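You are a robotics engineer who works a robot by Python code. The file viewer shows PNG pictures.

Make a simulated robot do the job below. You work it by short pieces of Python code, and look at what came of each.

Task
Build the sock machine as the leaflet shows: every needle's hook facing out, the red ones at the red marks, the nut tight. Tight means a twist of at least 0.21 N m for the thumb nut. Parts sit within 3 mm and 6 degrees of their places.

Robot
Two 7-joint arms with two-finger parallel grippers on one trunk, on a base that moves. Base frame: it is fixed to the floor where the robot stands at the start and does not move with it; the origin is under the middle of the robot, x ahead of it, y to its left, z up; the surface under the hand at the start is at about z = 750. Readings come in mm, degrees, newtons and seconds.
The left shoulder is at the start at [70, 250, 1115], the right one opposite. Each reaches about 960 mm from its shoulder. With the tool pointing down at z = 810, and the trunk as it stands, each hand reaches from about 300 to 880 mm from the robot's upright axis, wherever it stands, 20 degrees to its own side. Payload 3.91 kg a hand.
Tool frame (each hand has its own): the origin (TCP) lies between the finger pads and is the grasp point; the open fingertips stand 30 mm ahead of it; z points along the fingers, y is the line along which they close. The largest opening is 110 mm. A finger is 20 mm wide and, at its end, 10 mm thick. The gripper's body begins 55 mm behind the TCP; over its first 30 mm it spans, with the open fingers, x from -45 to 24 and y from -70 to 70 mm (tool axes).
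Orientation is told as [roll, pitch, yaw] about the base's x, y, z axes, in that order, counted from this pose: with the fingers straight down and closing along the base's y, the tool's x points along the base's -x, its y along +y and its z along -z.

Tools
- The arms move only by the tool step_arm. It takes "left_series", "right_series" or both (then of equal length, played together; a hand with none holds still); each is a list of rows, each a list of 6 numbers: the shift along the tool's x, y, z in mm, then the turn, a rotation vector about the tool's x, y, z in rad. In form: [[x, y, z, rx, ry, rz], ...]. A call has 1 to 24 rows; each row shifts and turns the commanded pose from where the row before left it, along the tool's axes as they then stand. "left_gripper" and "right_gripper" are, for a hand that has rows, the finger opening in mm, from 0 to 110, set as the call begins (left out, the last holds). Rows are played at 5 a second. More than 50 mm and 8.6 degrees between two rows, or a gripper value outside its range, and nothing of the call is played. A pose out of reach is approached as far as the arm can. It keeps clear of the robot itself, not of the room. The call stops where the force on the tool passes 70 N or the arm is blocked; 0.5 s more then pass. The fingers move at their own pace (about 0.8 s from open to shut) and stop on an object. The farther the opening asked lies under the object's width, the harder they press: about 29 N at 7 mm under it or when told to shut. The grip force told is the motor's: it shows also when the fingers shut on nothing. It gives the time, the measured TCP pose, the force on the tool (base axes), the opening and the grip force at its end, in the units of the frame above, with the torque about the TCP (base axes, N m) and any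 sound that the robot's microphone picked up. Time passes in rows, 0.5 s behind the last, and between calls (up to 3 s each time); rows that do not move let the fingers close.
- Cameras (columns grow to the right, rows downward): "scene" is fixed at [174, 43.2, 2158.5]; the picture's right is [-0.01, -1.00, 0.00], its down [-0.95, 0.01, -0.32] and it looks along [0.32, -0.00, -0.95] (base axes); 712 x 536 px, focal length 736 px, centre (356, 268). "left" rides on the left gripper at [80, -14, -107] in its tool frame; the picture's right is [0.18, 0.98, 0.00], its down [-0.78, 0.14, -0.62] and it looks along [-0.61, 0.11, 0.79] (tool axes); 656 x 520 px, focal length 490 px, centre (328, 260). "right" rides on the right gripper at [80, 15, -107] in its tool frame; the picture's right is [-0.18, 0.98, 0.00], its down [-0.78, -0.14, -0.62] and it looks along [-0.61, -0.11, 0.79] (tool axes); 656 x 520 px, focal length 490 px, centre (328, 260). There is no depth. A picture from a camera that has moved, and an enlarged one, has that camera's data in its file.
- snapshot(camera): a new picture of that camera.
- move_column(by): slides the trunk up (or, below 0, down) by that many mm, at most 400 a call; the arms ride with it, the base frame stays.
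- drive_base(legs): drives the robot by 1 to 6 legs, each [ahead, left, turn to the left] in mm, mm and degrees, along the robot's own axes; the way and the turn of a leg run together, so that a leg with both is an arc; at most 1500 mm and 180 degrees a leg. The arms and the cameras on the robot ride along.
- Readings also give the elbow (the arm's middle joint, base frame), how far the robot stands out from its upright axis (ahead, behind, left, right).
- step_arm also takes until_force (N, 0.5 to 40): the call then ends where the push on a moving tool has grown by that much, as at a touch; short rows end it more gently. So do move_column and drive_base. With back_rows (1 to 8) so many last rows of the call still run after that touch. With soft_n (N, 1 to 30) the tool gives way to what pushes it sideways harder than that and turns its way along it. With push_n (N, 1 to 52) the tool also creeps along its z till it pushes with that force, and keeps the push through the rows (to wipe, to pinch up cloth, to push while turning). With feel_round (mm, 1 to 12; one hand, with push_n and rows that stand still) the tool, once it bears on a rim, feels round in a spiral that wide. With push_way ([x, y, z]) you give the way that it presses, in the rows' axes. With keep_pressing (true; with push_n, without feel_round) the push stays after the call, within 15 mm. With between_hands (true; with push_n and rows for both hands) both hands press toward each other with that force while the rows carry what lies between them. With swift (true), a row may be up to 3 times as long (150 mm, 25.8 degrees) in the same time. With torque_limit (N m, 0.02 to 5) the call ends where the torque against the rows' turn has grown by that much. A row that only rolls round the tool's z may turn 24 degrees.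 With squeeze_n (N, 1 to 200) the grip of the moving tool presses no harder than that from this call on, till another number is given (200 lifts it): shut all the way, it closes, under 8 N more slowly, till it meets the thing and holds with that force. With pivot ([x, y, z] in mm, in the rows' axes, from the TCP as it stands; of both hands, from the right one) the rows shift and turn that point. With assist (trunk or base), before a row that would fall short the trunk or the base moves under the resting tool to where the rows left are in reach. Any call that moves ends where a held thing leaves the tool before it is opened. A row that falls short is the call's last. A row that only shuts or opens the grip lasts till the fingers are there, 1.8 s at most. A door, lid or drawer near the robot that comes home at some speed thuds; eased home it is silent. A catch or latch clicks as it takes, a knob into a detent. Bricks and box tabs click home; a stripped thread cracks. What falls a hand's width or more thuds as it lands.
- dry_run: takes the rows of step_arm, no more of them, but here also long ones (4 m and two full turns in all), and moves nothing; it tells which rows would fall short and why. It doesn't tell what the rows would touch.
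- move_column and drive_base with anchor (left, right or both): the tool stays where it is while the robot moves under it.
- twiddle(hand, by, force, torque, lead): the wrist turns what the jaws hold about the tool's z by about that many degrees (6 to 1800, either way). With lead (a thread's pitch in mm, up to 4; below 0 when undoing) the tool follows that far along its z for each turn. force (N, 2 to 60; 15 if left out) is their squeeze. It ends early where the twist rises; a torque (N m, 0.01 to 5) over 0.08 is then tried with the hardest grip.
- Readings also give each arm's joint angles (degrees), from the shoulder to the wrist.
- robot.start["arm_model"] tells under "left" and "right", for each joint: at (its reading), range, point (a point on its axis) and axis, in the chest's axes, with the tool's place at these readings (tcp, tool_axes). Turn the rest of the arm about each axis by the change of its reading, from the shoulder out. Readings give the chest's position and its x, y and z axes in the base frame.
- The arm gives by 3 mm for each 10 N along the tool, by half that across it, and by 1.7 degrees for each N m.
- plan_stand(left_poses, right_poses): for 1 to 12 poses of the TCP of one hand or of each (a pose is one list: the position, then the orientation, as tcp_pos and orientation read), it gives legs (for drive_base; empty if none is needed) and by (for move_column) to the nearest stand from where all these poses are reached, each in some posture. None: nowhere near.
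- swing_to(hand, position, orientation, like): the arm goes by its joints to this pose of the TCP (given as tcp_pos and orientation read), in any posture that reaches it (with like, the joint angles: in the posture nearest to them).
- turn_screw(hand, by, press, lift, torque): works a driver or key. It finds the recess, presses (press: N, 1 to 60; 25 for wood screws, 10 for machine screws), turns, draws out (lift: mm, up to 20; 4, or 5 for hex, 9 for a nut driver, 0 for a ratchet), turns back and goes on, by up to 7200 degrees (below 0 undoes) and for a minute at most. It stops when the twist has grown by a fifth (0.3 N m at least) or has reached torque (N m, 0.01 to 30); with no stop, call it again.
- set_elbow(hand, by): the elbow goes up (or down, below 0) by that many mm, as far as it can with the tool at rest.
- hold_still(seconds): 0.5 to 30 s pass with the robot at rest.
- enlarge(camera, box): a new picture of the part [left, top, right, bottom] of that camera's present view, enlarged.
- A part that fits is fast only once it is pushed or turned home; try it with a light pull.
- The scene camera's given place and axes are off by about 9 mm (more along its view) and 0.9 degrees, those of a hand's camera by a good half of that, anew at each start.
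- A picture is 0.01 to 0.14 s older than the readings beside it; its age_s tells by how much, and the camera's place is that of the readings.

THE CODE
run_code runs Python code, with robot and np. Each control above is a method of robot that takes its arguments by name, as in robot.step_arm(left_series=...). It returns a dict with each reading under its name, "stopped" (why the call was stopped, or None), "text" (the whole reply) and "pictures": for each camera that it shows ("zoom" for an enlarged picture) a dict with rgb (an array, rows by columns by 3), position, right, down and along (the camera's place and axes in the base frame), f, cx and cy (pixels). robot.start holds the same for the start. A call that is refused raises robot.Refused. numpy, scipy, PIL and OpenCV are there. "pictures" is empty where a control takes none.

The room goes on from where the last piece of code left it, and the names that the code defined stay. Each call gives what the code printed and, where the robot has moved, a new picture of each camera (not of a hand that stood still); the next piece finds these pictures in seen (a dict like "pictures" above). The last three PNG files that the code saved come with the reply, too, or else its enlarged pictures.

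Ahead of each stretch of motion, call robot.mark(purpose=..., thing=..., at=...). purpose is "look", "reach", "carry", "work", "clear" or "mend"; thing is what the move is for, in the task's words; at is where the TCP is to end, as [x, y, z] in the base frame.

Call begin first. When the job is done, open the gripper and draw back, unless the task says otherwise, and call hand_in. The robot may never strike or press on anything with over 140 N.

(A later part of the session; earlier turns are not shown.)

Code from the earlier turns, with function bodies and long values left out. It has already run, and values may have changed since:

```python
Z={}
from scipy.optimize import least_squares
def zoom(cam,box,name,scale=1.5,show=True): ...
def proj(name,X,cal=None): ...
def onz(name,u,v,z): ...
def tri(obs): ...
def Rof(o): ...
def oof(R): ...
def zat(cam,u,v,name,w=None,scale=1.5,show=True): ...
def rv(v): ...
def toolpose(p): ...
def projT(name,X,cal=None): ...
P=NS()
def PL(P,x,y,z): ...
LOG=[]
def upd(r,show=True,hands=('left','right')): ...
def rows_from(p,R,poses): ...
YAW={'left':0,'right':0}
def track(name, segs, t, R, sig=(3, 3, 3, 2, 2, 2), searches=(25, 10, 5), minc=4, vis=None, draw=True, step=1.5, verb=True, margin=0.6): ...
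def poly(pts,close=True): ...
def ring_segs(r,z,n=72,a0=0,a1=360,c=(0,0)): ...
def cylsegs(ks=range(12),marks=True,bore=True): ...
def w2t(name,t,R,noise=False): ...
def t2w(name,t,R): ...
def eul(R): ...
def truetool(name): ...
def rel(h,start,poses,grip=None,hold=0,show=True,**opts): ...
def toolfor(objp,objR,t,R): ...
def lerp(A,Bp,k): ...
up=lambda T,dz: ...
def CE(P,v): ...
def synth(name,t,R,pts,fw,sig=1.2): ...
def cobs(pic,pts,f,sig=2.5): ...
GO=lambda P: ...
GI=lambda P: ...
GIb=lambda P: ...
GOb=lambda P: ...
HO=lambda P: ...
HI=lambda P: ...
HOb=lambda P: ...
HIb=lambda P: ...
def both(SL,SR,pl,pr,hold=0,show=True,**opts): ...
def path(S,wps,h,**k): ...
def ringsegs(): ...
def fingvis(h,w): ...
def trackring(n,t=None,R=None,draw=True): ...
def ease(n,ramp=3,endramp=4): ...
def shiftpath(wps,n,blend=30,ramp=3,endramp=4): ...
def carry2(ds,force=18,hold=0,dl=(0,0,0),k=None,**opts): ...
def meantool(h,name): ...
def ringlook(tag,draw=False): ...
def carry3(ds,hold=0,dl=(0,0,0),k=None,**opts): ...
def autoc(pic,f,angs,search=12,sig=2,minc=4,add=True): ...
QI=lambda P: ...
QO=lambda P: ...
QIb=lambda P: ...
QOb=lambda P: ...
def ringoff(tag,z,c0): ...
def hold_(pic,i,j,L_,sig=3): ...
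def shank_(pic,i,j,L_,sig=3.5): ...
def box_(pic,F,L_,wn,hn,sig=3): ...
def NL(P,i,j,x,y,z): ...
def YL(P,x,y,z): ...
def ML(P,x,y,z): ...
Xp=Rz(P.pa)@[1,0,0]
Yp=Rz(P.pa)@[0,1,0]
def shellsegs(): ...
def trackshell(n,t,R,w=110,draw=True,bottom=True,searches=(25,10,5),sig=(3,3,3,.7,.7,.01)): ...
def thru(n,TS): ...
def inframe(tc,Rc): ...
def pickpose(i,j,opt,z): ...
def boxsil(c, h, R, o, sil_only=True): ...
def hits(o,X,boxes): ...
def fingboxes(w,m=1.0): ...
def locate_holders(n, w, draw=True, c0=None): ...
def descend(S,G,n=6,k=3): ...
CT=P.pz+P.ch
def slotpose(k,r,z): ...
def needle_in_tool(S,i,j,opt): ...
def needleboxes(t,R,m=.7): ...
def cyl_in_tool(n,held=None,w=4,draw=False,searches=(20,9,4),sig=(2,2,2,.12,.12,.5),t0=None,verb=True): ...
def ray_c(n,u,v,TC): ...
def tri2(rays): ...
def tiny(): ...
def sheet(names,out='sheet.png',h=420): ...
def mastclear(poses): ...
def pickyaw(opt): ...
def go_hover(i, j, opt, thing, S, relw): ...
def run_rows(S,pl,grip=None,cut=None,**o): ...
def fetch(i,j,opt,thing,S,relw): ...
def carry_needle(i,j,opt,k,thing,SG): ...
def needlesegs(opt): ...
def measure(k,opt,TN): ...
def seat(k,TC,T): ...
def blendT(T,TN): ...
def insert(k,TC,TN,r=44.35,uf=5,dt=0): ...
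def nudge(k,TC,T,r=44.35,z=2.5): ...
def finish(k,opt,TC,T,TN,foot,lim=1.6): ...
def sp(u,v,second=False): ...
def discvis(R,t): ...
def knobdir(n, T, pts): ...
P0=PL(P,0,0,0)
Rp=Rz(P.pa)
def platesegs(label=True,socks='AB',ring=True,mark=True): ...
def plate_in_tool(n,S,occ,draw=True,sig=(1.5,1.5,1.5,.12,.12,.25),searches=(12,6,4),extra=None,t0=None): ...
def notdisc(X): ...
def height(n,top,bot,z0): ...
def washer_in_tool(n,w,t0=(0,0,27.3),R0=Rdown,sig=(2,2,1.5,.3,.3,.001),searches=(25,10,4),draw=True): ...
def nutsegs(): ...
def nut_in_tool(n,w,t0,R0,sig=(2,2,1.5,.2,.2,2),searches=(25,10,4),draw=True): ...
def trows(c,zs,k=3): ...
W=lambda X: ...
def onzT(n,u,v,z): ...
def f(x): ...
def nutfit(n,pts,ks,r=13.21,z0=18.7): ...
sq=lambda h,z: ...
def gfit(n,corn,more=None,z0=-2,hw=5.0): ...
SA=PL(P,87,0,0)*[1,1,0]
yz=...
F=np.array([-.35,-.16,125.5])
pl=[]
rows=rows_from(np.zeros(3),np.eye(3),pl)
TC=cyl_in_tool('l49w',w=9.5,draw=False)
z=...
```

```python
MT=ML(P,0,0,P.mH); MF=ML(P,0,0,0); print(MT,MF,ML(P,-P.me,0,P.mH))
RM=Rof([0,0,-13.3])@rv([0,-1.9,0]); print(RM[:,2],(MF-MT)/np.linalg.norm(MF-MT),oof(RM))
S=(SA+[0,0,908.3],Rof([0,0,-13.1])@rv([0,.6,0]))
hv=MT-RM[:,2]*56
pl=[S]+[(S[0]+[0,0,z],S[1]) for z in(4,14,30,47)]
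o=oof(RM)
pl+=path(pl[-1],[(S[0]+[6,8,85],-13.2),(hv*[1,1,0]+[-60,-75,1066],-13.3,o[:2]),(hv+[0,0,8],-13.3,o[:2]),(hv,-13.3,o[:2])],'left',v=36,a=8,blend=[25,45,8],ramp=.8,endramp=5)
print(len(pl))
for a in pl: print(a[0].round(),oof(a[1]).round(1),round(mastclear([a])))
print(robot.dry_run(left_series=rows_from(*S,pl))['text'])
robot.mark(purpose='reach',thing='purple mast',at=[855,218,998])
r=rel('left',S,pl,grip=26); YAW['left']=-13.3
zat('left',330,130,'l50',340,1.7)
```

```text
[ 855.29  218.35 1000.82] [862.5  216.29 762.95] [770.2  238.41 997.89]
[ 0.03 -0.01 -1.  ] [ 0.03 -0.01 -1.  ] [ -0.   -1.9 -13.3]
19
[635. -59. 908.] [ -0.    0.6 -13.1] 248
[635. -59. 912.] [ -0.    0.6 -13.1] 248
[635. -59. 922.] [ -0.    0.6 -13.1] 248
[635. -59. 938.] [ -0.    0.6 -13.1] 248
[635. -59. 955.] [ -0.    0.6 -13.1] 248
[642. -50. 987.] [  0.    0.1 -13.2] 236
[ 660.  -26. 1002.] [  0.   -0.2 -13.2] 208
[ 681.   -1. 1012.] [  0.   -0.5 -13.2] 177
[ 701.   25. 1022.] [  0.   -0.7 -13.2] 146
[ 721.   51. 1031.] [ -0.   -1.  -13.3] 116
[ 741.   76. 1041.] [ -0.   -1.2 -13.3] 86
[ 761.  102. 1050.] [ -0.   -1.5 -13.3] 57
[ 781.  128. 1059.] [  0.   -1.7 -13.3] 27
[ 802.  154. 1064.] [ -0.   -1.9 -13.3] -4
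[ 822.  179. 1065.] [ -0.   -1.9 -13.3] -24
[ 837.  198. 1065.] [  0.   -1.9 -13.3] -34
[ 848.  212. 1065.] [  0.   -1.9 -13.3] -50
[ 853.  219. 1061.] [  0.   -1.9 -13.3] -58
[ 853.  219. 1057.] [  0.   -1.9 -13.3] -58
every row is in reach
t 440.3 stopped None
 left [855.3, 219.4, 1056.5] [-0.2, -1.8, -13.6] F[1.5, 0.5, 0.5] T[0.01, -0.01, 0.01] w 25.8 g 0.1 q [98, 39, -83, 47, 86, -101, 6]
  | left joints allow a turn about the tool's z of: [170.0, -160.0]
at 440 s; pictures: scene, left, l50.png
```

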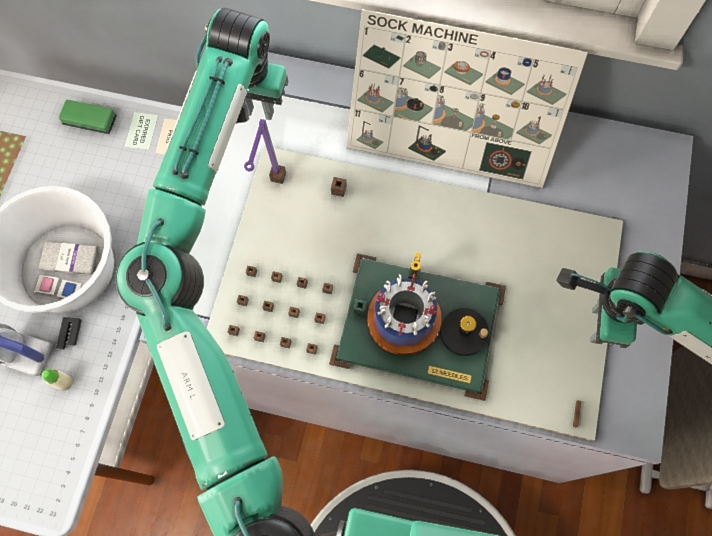

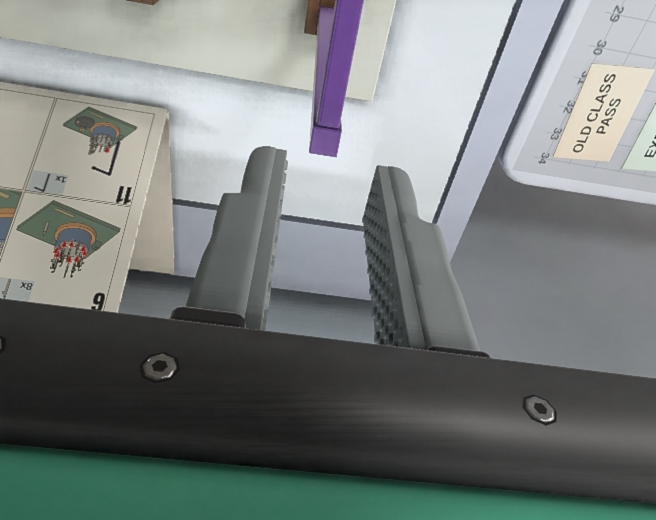

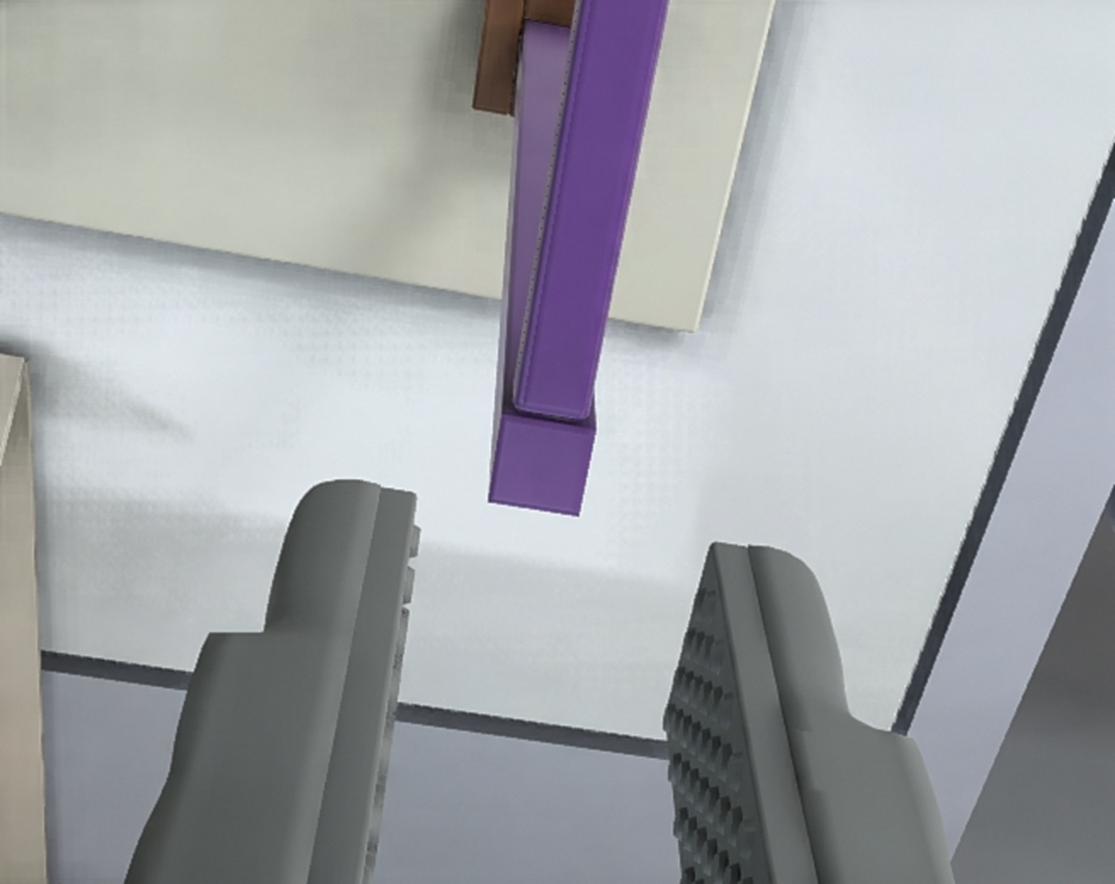

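```python
zat('left',326,130,'l50t',100,1.3)
zoom('scene',[232,112,312,192],'s50',1.5)
zoom('scene',[385,243,445,298],'s50g',1.3)
```

```text
at 440 s; pictures: l50t.png, s50.png, s50g.png
```

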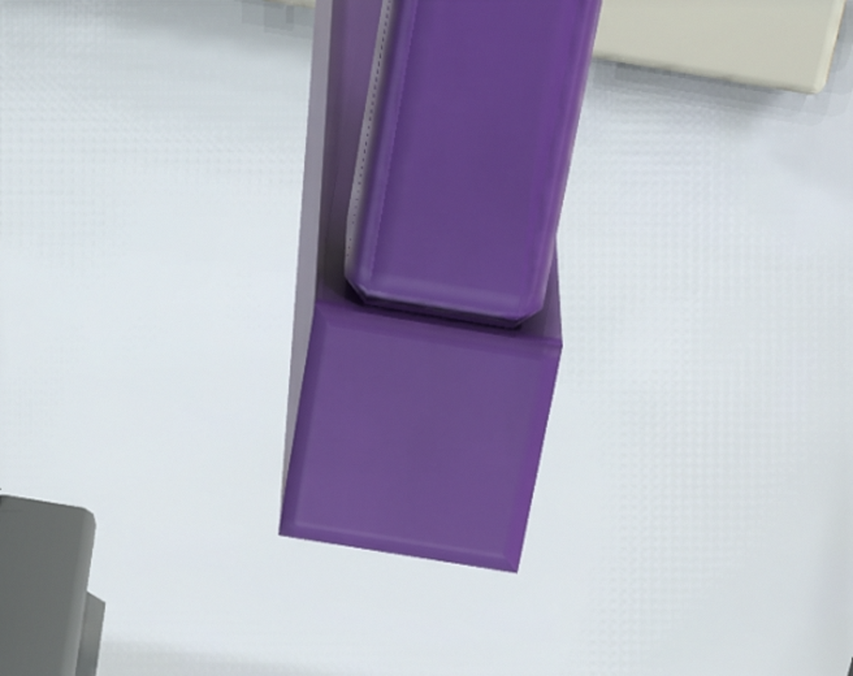

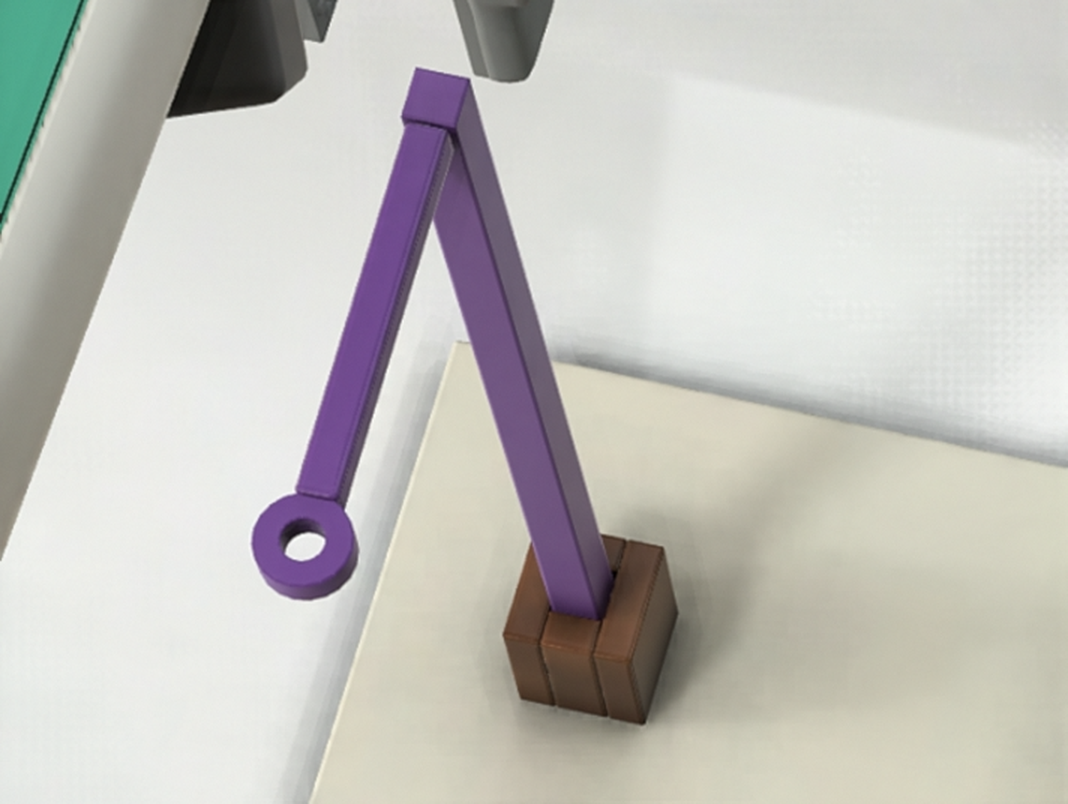

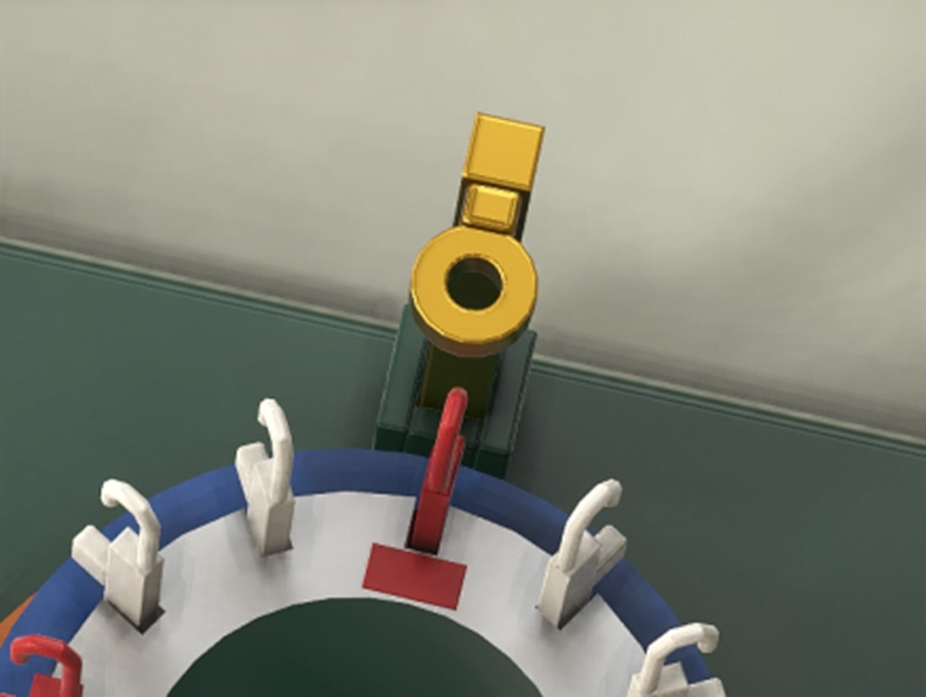

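```python
pairs=[((279,535),(470,79)),((517,573),(416,67)),((562,345),(402,117)),((316,301),(457,128))]
X=[tri([('l50t',*a),('s50',*b)]) for a,b in pairs]; print(X)
Xm=np.mean([x[0] for x in X],0); a,B=toolpose(Z['l50t']); print('top',Xm,'in tool',B.T@(Xm-a),oof(B))
for z in(54,56,58,60,62):
    C=np.array([onzT('l50t',*p[0],z) for p in pairs]); print(z,C.mean(0),[round(float(np.linalg.norm(C[i]-C[(i+1)%4])),2) for i in range(4)])
print('holder entry',onz('s50',574,615,P.zb+P.uh),'near-left',onz('s50',550,610,P.zb+P.uh),onz('s50',598,619,P.zb+P.uh),onz('s50',613,576,P.zb+P.uh))
for z in(907,909,911): print('guide top',Rp.T@(onz('s50g',504,152,z)-P0))
tiny()
```

```text
[(array([ 855.42,  212.06, 1005.62]), [0.66, 0.66]), (array([ 857.09,  221.51, 1006.79]), [0.59, 0.59]), (array([ 849.03,  223.88, 1003.43]), [0.67, 0.67]), (array([ 846.9 ,  214.22, 1003.1 ]), [0.55, 0.55])]
top [ 852.11  217.92 1004.74] in tool [ 5.32 -1.25 51.51] [ -0.23  -1.71 -13.55]
54 [ 3.5  -1.15 54.  ] [9.92, 10.04, 9.92, 10.17]
56 [ 2.6 -1.  56. ] [10.05, 10.17, 10.05, 10.3]
58 [ 1.7  -0.85 58.  ] [10.17, 10.29, 10.17, 10.43]
60 [ 0.8  -0.69 60.  ] [10.3, 10.42, 10.3, 10.56]
62 [-0.1  -0.54 62.  ] [10.42, 10.55, 10.42, 10.68]
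holder entry [856.82 217.96 791.94] near-left [857.96 222.9  791.94] [855.9  213.03 791.94] [865.62 210.33 791.94]
guide top [ 87.32  -0.36 126.38]
guide top [ 86.56  -0.37 128.38]
guide top [ 85.81  -0.39 130.38]
at 440 s; pictures: x.png
```

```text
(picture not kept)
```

```python
T0=np.array([3.5,-1.15,54.]); pl=[]
for i,z in enumerate([4,11,20,30,39,46.5,52,55,56]):
    k=min(1,(i+1)/4); R=rv([0,-.4*k,0]); pl.append((T0*[k,k,0]+[0,0,z]+np.array([-.007*(z-54)*k,0,0]),R))
robot.mark(purpose='reach',thing='purple mast',at=[853,218,1000])
r=upd(robot.step_arm(left_series=rows_from(np.zeros(3),np.eye(3),pl)),True,('left',))
zat('left',328,235,'l51t',130,1.3)
zat('left',328,50,'l51f',130,1.3)
```

```text
t 442.6 stopped None
 left [853.0, 218.0, 999.0] [0.0, -2.2, -13.6] F[0.6, -0.2, 0.2] T[0.03, -0.02, -0.03] w 25.8 g 0.1 q [93, 42, -82, 52, 85, -97, 8]
  | left joints allow a turn about the tool's z of: [180.0, -160.0]
at 443 s; pictures: scene, left, l51t.png, l51f.png
```

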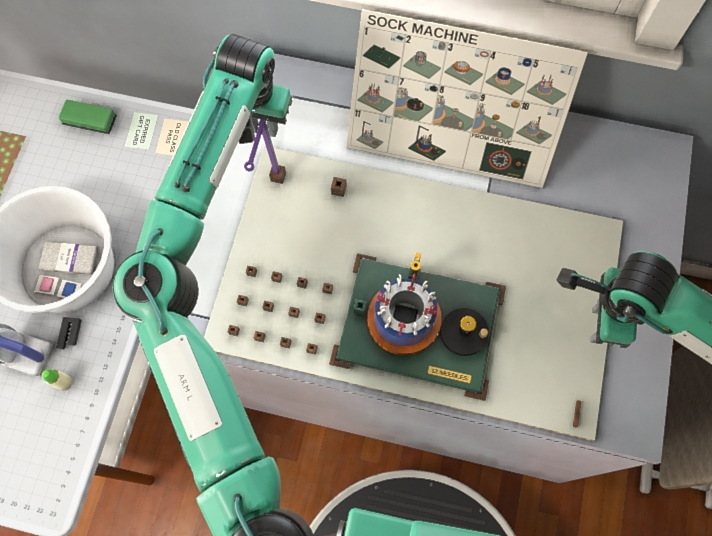

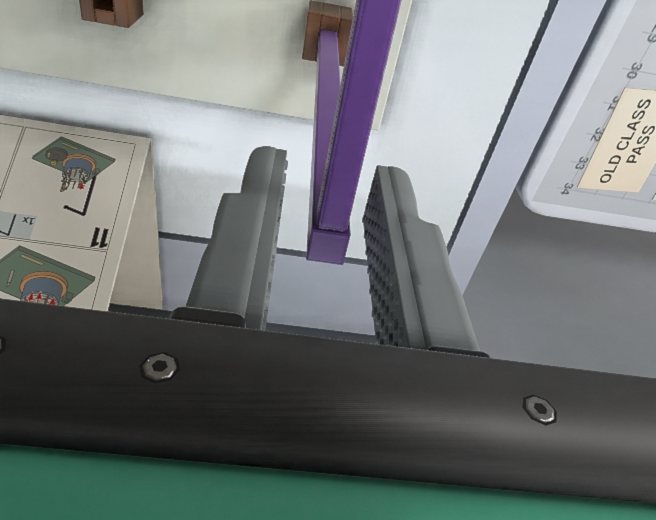

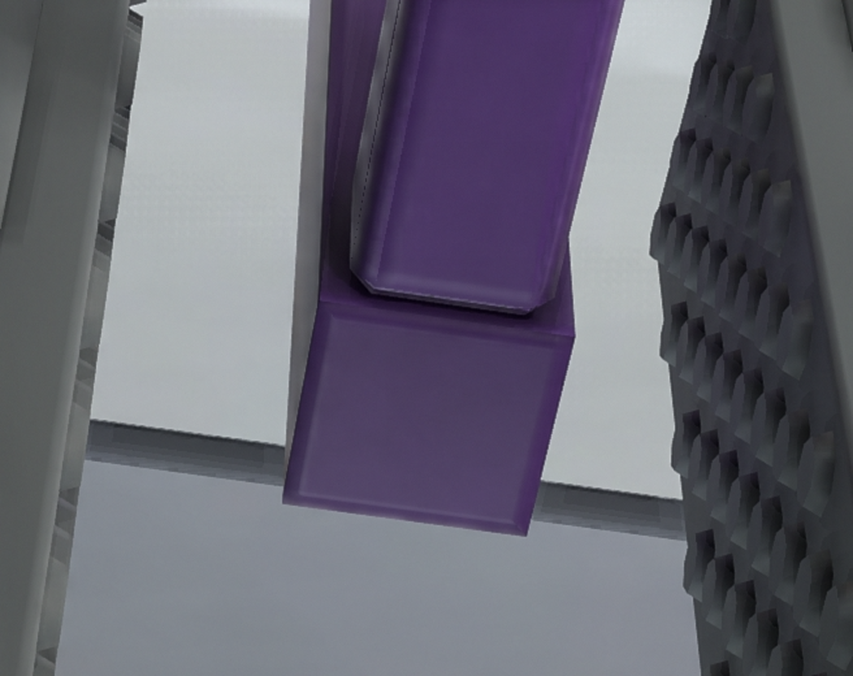

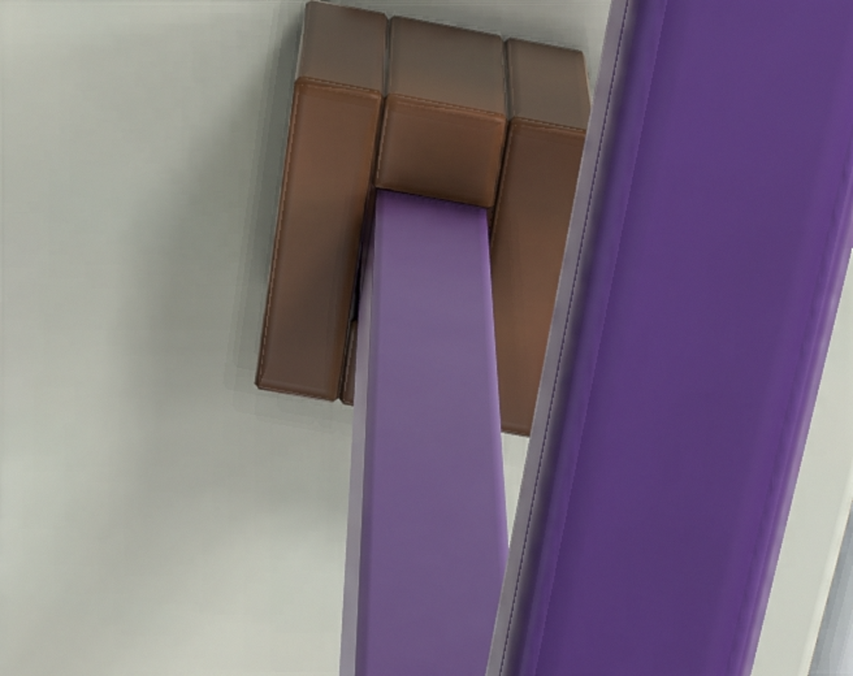

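```python
cn=[(282,502),(527,536),(575,337),(320,298)]
for z in(-5,-4,-3,-2):
    C=np.array([onzT('l51t',*p,z) for p in cn]); print(z,C.mean(0),[round(float(np.linalg.norm(C[i]-C[(i+1)%4])),2) for i in range(4)])
z=999.6-791.9
f1,f2=onzT('l51f',376,187,z),onzT('l51f',487,207,z); print(f1,f2,(f1+f2)/2-[5,0,0],np.linalg.norm(f1-f2))
print(toolpose(Z['l51f'])[0],toolpose(Z['l51t'])[0])
SB=PL(P,0,87,0)*[1,1,0]
S=(np.array([853.1,218.2,999.5]),Rof([0,-2.2,-13.5])); up_=-S[1][:,2]
LM=236.6
hv=SB+[0,0,808.3+9+LM]
pl=[S,S]+[(S[0]+up_*z,S[1]) for z in(3,10,21,34,48)]
pl+=path(pl[-1],[(S[0]+up_*72,-11,(0,-2.1)),(SB+Yp*16+Xp*8+[0,0,1071],73),(hv,76.7)],'left',v=29,a=7,blend=[14,22],ramp=.8,endramp=5)
print(len(pl))
for a in pl: print(a[0].round(),oof(a[1]).round(1),(a[0]+a[1]@[0,0,LM]).round())
print(robot.dry_run(left_series=rows_from(*S,pl)[:24])['text']); tiny()
```

```text
-5 [ 2.27 -0.04 -5.  ] [9.75, 9.7, 9.7, 9.78]
-4 [ 1.54  0.09 -4.  ] [9.85, 9.8, 9.8, 9.88]
-3 [ 0.81  0.23 -3.  ] [9.95, 9.9, 9.9, 9.98]
-2 [ 0.08  0.36 -2.  ] [10.05, 10.0, 10.0, 10.08]
[  4.28  -4.57 207.7 ] [  4.4    5.57 207.7 ] [ -0.66   0.5  207.7 ] 10.137109199124627
[ 852.92  216.56 1000.58] [ 852.92  216.56 1000.58]
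23
[ 853.  218. 1000.] [ -0.   -2.2 -13.5] [862. 216. 763.]
[ 853.  218. 1000.] [ -0.   -2.2 -13.5] [862. 216. 763.]
[ 853.  218. 1002.] [ -0.   -2.2 -13.5] [862. 216. 766.]
[ 853.  218. 1009.] [ -0.   -2.2 -13.5] [862. 216. 773.]
[ 852.  218. 1020.] [ -0.   -2.2 -13.5] [861. 216. 784.]
[ 852.  219. 1033.] [ -0.   -2.2 -13.5] [861. 216. 797.]
[ 851.  219. 1047.] [ -0.   -2.2 -13.5] [860. 217. 811.]
[ 843.  215. 1071.] [-0.  -2.  -8.8] [852. 213. 834.]
[ 821.  202. 1071.] [ 0.  -1.9 -1.9] [829. 201. 835.]
[ 799.  188. 1071.] [ 0.  -1.7  5. ] [806. 189. 835.]
[ 777.  175. 1071.] [ 0.  -1.5 11.9] [783. 177. 835.]
[ 755.  162. 1071.] [ 0.  -1.4 18.8] [760. 164. 835.]
[ 733.  149. 1071.] [ 0.  -1.2 25.8] [737. 151. 835.]
[ 711.  136. 1071.] [ 0.  -1.  32.7] [714. 138. 835.]
[ 689.  123. 1071.] [ 0.  -0.8 39.6] [691. 125. 835.]
[ 667.  110. 1071.] [ 0.  -0.7 46.5] [669. 112. 835.]
[ 645.   97. 1071.] [ 0.  -0.5 53.4] [646.  98. 835.]
[ 623.   84. 1071.] [ 0.  -0.3 60.3] [623.  85. 834.]
[ 602.   71. 1071.] [ 0.  -0.2 66.7] [602.  72. 834.]
[ 586.   61. 1069.] [ 0.  -0.  71.7] [586.  62. 833.]
[ 576.   53. 1063.] [ 0.  -0.  74.8] [576.  53. 826.]
[ 572.   48. 1056.] [ 0.   0.  76.2] [572.  48. 820.]
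[ 571.   46. 1054.] [ 0.   0.  76.7] [571.  46. 817.]
every row is in reach
at 443 s; pictures: scene, x.png
```

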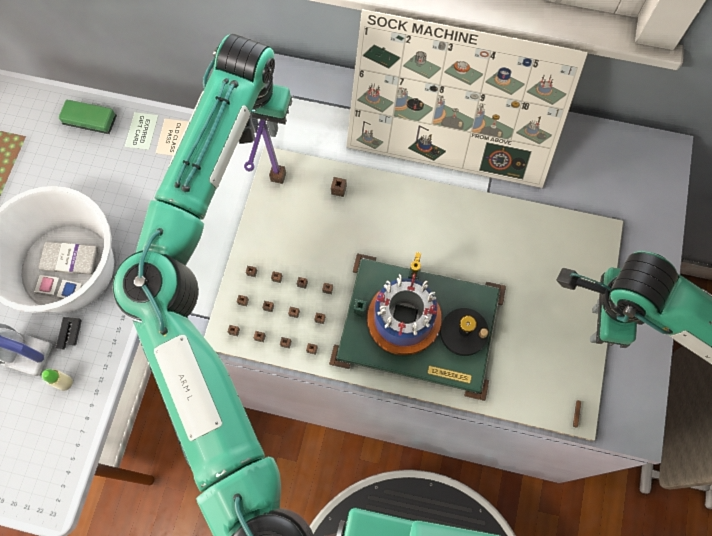

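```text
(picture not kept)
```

```python
robot.mark(purpose='carry',thing='purple mast',at=[571,46,1018])
r=rel('left',S,pl,grip=0); YAW['left']=76.7
zat('left',328,50,'l52f',110,1.7)
zat('left',328,235,'l52t',130,1.0,show=False)
zoom('scene',[335,275,395,330],'s52',1.3)
```

```text
t 448.0 stopped None
 left [569.6, 43.0, 1053.3] [0.1, -0.1, 76.7] F[0.3, -0.5, -1.5] T[0.02, 0.0, -0.04] w 9.4 g 29.0 q [99, 50, -80, 112, 102, -103, 153]
  | left joints allow a turn about the tool's z of: [320.0, -20.0]
at 448 s; pictures: scene, left, l52f.png, s52.png
```

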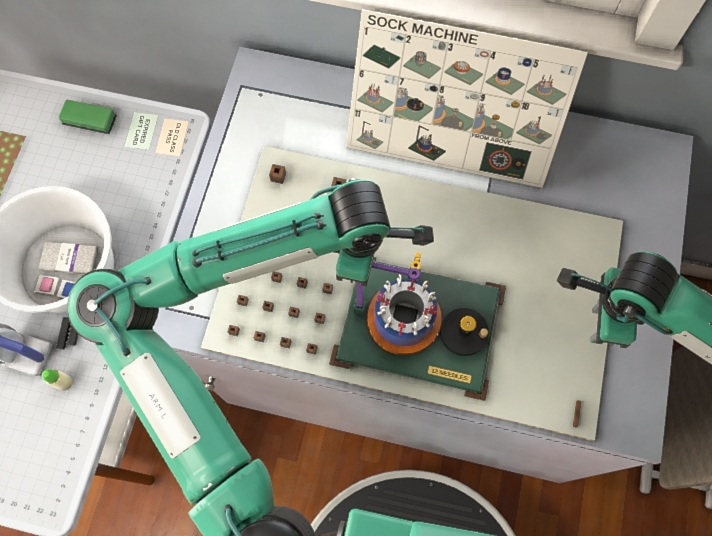

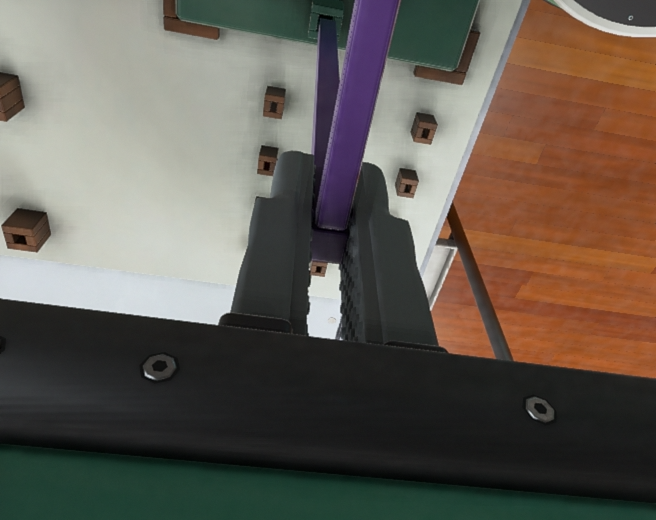

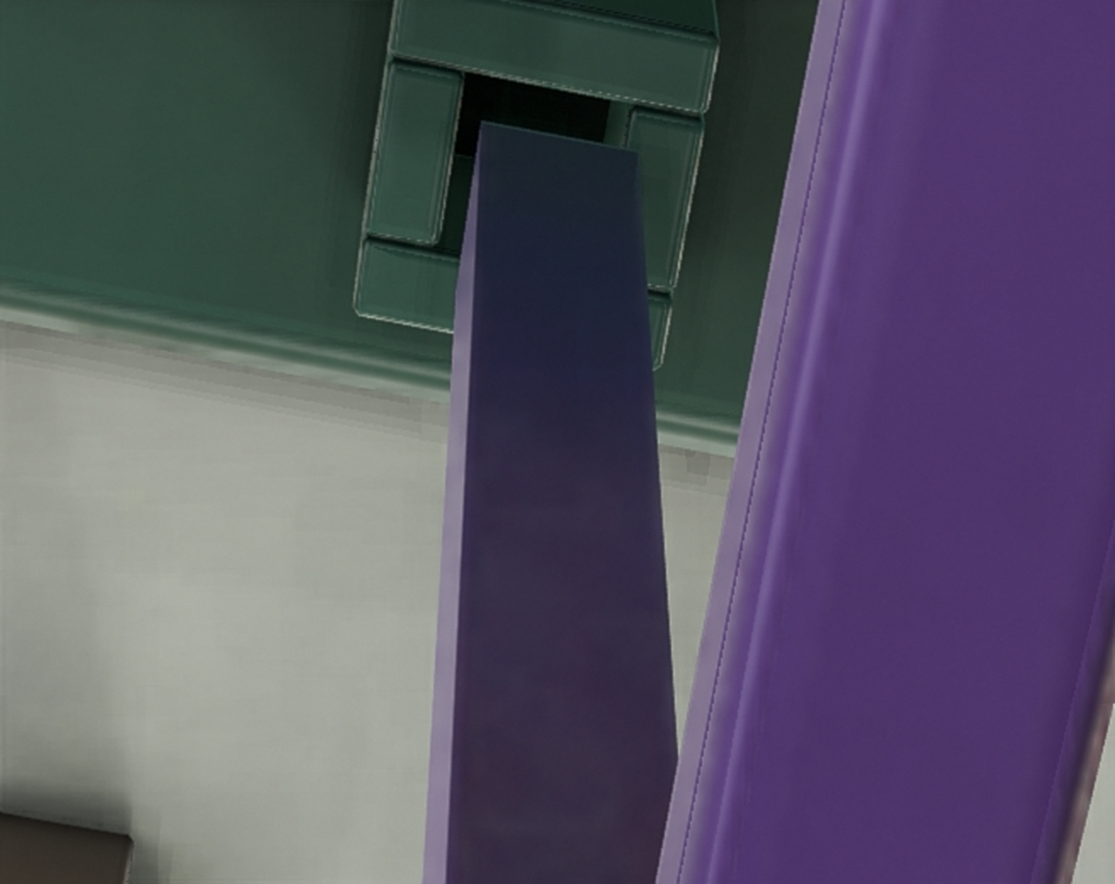

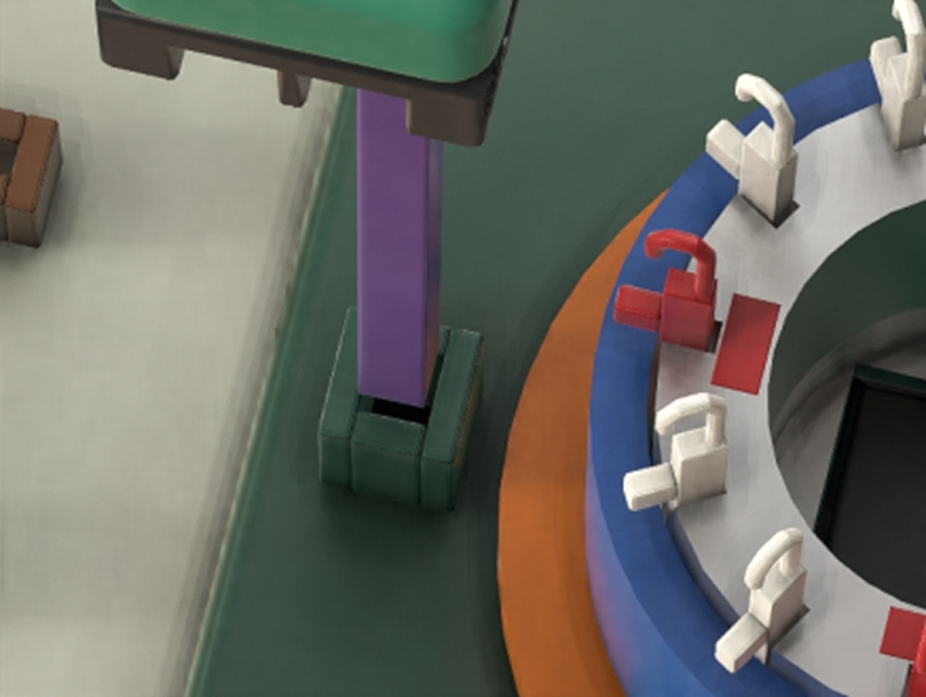

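```python
PB=PL(P,0,87,P.sh)
def mast_offset(nl,sock,foot,ns,ssock,sfoot):
    # socket frame: plate axes, origin at the mouth's centre. tool x = -Y', tool y = -X'
    a,B=toolpose(Z[nl]); t0=B.T@(PB-a); R0=B.T@Rp
    SC=np.array([(10.17,10.17,0),(-10.17,10.17,0),(5.25,-5.25,0),(-5.25,-5.25,0),(5.25,5.25,0)])
    def f(x): return np.r_[(projT(nl,SC@(rv(x[3:])@R0).T+t0+x[:3])-sock).ravel()/1.5,x[:2]/3,x[2]/.8,x[3:5]/.1,x[5]/.3]
    s=least_squares(f,np.zeros(6)); T=(t0+s.x[:3],rv(s.x[3:])@R0); print('socket in tool',T[0],'res',np.abs(s.fun[:10]).max()*1.5)
    dS=np.mean([Rp.T@(onz(ns,*uv,PB[2])-PB)-np.array(X) for X,uv in ssock],0); print('scene offset',dS)
    FC=np.array([(5,-5,0),(-5,-5,0)]); FS=np.array([(-5,5,0),(-5,-5,0)])
    def g(x): return np.r_[(projT(nl,(FC+x)@T[1].T+T[0])-foot).ravel()/15.,(proj(ns,(FS+x+dS)@Rp.T+PB)-sfoot).ravel()/6.3]
    s=least_squares(g,[0,0,8.]); print('foot from the mouth (plate axes)',s.x,'res mm',np.abs(s.fun).max(),'foot in tool',T[1]@s.x+T[0])
    return T,s.x
T,ft=mast_offset('l52f',[(353,314),(661,372),(464,72),(630,103),(440,246)],[(481,121),(638,152)],'s52',[((-10.17,10.17,0),(318,432)),((10.17,10.17,0),(349,307)),((10.17,-10.17,0),(484,332)),((-10.17,-10.17,0),(455,463))],[(358,393),(424,406)])
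print('top',onzT('l52t',0,0,0) if False else '', eul(T[1])); tiny()
```

```text
socket in tool [ -0.59  -0.61 244.56] res 2.576893197003642
scene offset [ 0.04 -0.28 -0.  ]
foot from the mouth (plate axes) [-0.83  0.16 10.66] res mm 0.1606052954803866 foot in tool [ -0.76   0.22 233.91]
top  [179.92   0.02 -90.17]
at 448 s; pictures: x.png
```

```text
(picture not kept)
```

```python
robot.mark(purpose='carry',thing='purple mast',at=[571,46,1018])
r=upd(robot.step_arm(left_series=trows([-.1,-.7,0],[2.2,4.7,6.0],k=2)),True,('left',))
zat('left',328,50,'l53f',110,1.7)
zoom('scene',[335,275,395,330],'s53',1.3)
```

```text
t 448.8 stopped None
 left [570.0, 43.6, 1046.9] [0.0, -0.2, 76.7] F[-0.9, 0.7, -1.3] T[0.02, -0.02, 0.03] w 9.4 g 28.6 q [98, 50, -81, 113, 101, -102, 153]
  | left joints allow a turn about the tool's z of: [320.0, -20.0]
at 449 s; pictures: scene, left, l53f.png, s53.png
```

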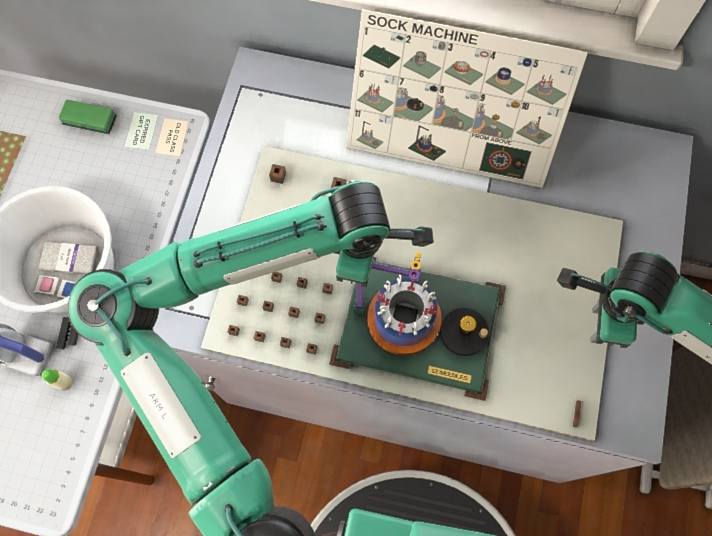

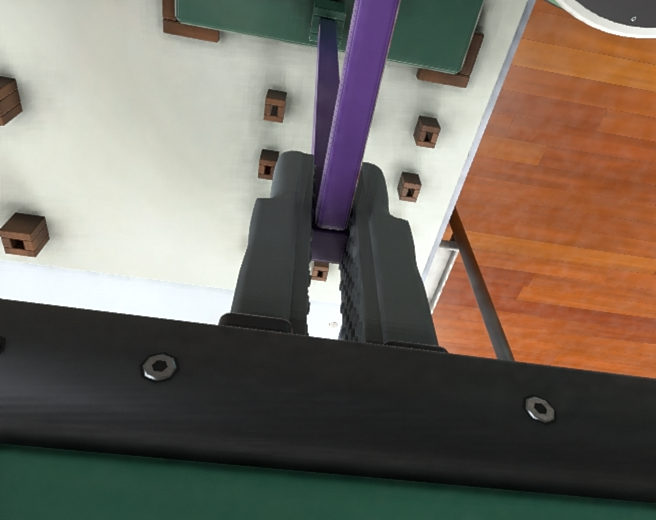

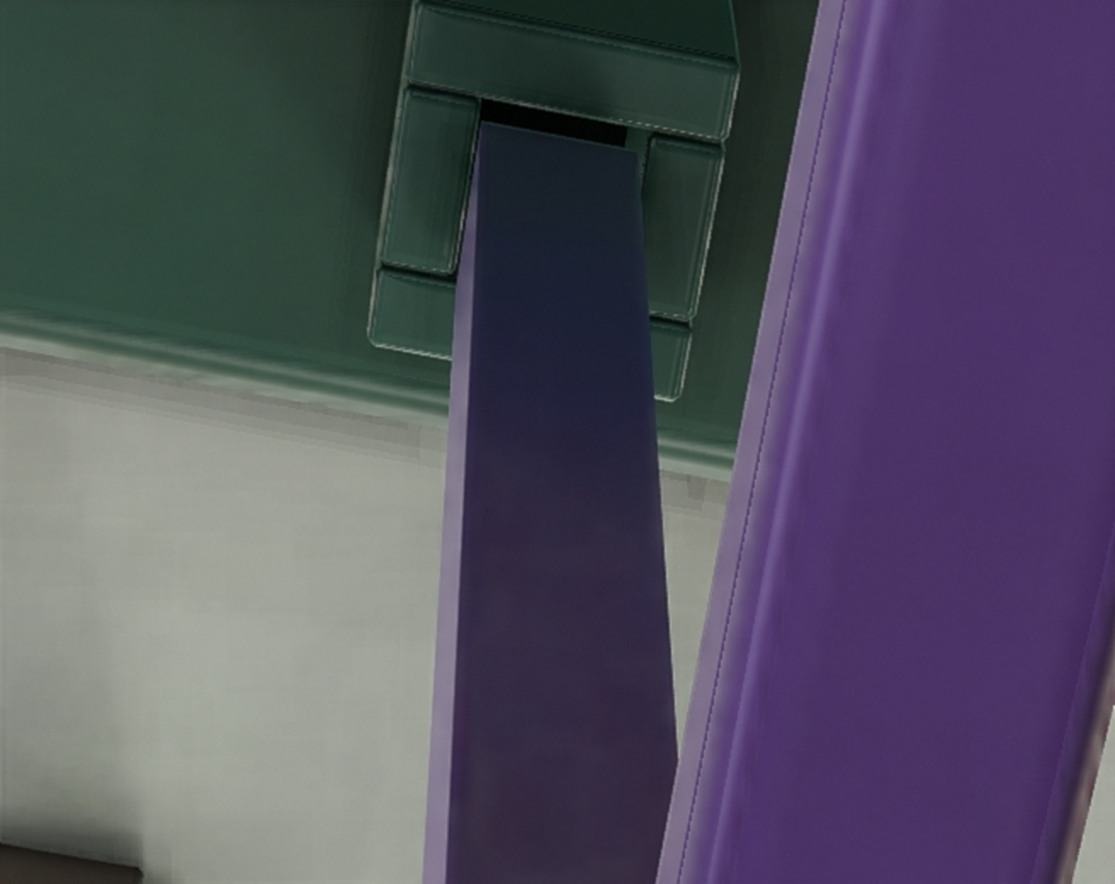

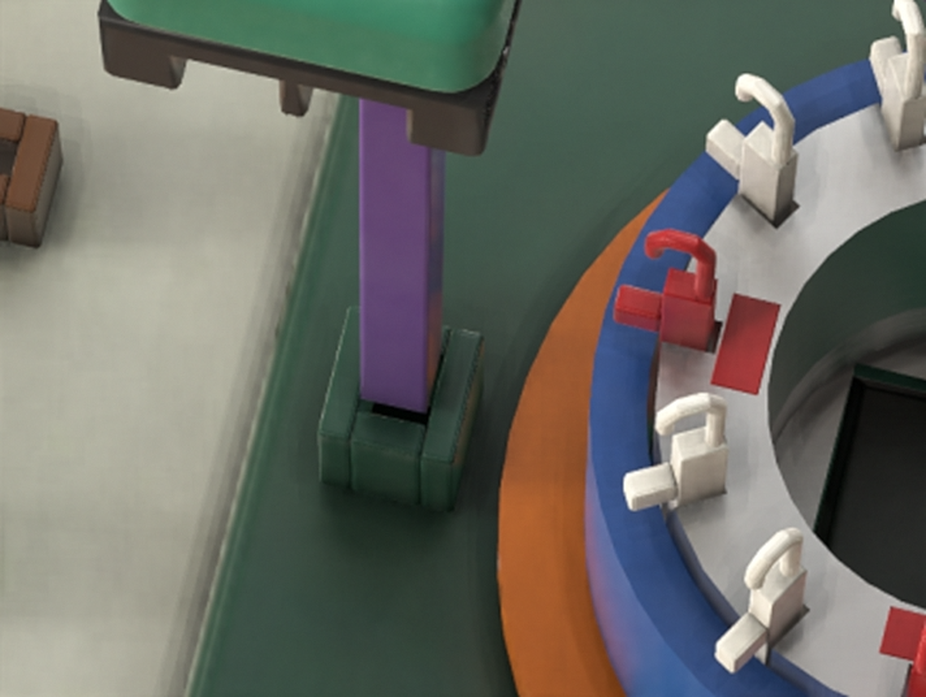

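```python
T,ft=mast_offset('l53f',[(367,344),(681,403),(481,98),(650,130),(456,276)],[(481,121),(638,152)],'s53',[((-10.17,10.17,0),(318,432)),((10.17,10.17,0),(349,307)),((10.17,-10.17,0),(484,332)),((-10.17,-10.17,0),(455,463))],[(360,399.5),(426,412.5)])
tiny()
```

```text
socket in tool [ -0.6    0.56 237.97] res 3.104198995020454
scene offset [ 0.04 -0.28 -0.  ]
foot from the mouth (plate axes) [0.29 0.2  3.55] res mm 0.16153260689901483 foot in tool [ -0.82   0.27 234.43]
at 449 s; pictures: x.png
```

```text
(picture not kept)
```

```python
robot.mark(purpose='carry',thing='purple mast',at=[571,46,1016])
r=upd(robot.step_arm(left_series=trows([.15,.15,0],[1,2.1,3.2,4.4,6,8.5,12,16,20,24,27.5,30,32,33.7,35.4,37,38.5],k=2),until_force=9),True,('left',))
zat('left',328,50,'l54f',130,1.3)
zoom('scene',[335,275,395,330],'s54',1.3)
```

```text
t 452.6 stopped stopped in row 16 (left hand): the force on the tool changed by as much as was asked; the commanded pose now lies on the row's line, as far along as the tool got
 left [570.9, 42.9, 1016.4] [-0.1, -0.2, 76.7] F[1.1, 0.1, -0.4] T[-0.03, -0.07, -0.04] w 9.4 g 29.0 q [96, 51, -82, 114, 98, -100, 153]
  | left joints allow a turn about the tool's z of: [320.0, -20.0]
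  | stopped in row 16 (left hand): the force on the tool changed by as much as was asked; the commanded pose now lies on the row's line, as far along as the tool got
at 453 s; pictures: scene, left, l54f.png, s54.png
```

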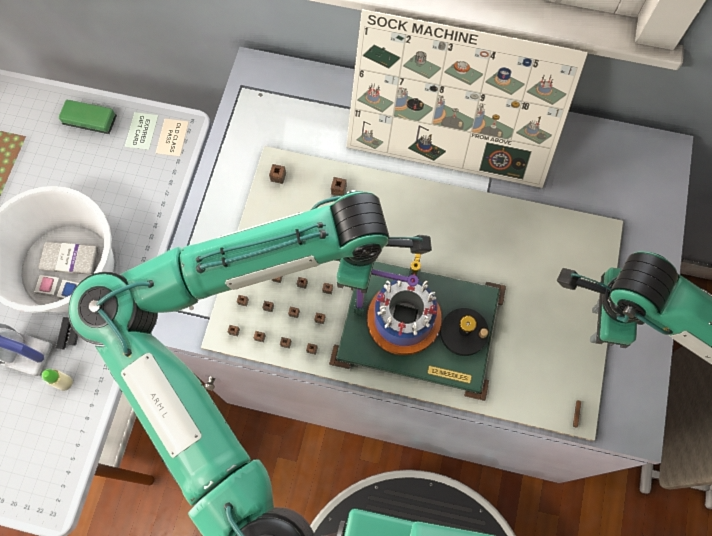

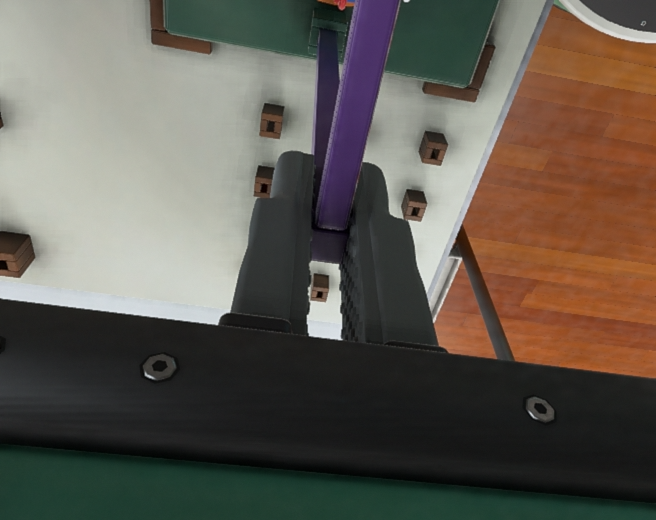

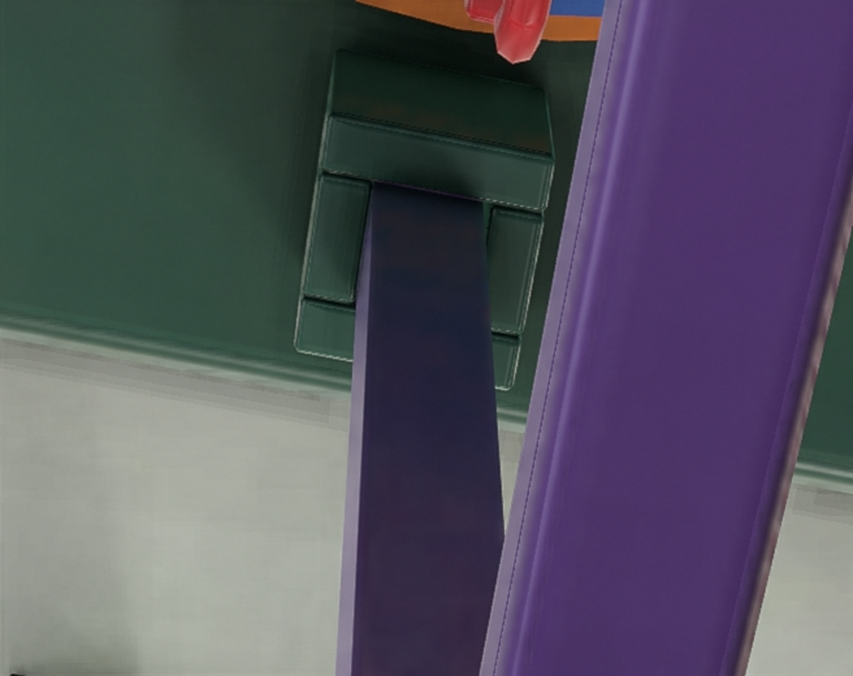

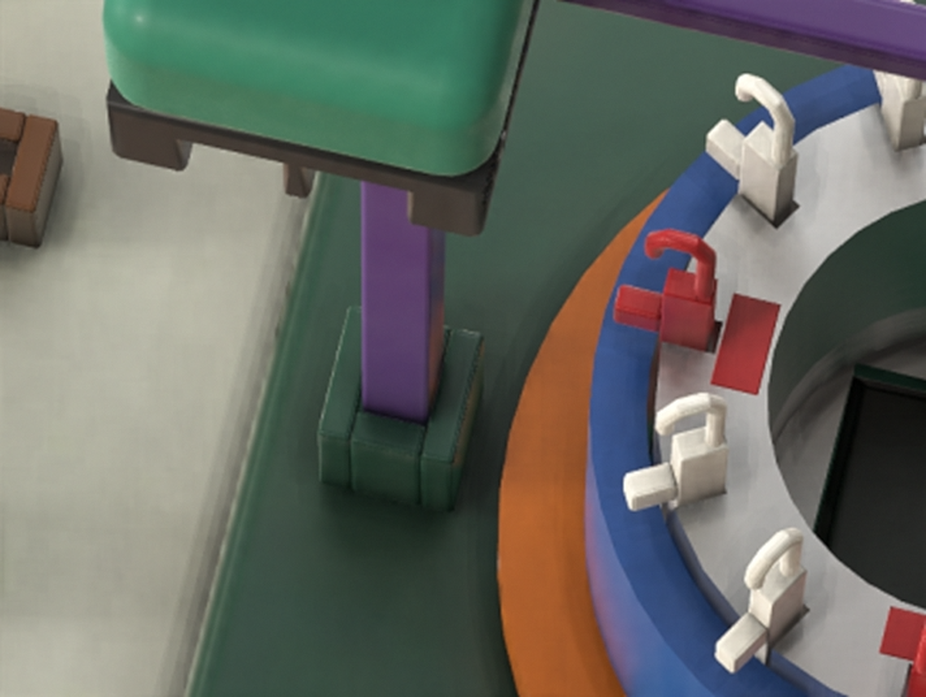

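```python
S=(np.array([570.7,44.5,1016.4]),Rof([0,0,76.7]))
pl=[S]+[(S[0]+[0,0,z]+Yp*y,S[1]) for z,y in((4,0),(14,1),(29,5))]
pl+=path(pl[-1],[(S[0]+Yp*35+[0,0,52],74),(np.array([500,300,1050.]),30)],'left',v=34,a=7,blend=20,ramp=1,endramp=4)
print(len(pl)); 
for a in pl: print(a[0].round(),oof(a[1]).round(1))
robot.mark(purpose='clear',thing='purple mast',at=[500,300,1050])
r=rel('left',S,pl,grip=50); YAW['left']=30
zoom('scene',[335,235,515,370],'s55',1.8)
```

```text
15
[ 571.   44. 1016.] [ 0.   0.  76.7]
[ 571.   44. 1020.] [ 0.   0.  76.7]
[ 571.   45. 1030.] [ 0.   0.  76.7]
[ 572.   49. 1045.] [ 0.   0.  76.7]
[ 576.   68. 1060.] [ 0.   0.  74.9]
[ 572.   97. 1067.] [ 0.   0.  70.3]
[ 562.  126. 1064.] [ 0.   0.  64.7]
[ 552.  154. 1062.] [ 0.  0. 59.]
[ 542.  183. 1060.] [ 0.   0.  53.3]
[ 532.  211. 1057.] [ 0.   0.  47.6]
[ 521.  240. 1055.] [ 0.   0.  41.9]
[ 512.  266. 1053.] [ 0.   0.  36.8]
[ 506.  284. 1051.] [ 0.   0.  33.1]
[ 502.  296. 1050.] [ 0.   0.  30.9]
[ 500.  300. 1050.] [ 0.  0. 30.]
t 457.0 stopped None
 left [499.6, 300.0, 1049.6] [0.0, 0.0, 30.1] F[0.4, 1.2, 1.1] T[-0.02, 0.01, -0.02] w 49.4 g 0.0 q [94, 89, -72, 123, 102, -108, 78]
  | left joints allow a turn about the tool's z of: [250.0, -90.0]
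at 457 s; pictures: scene, left, s55.png
```

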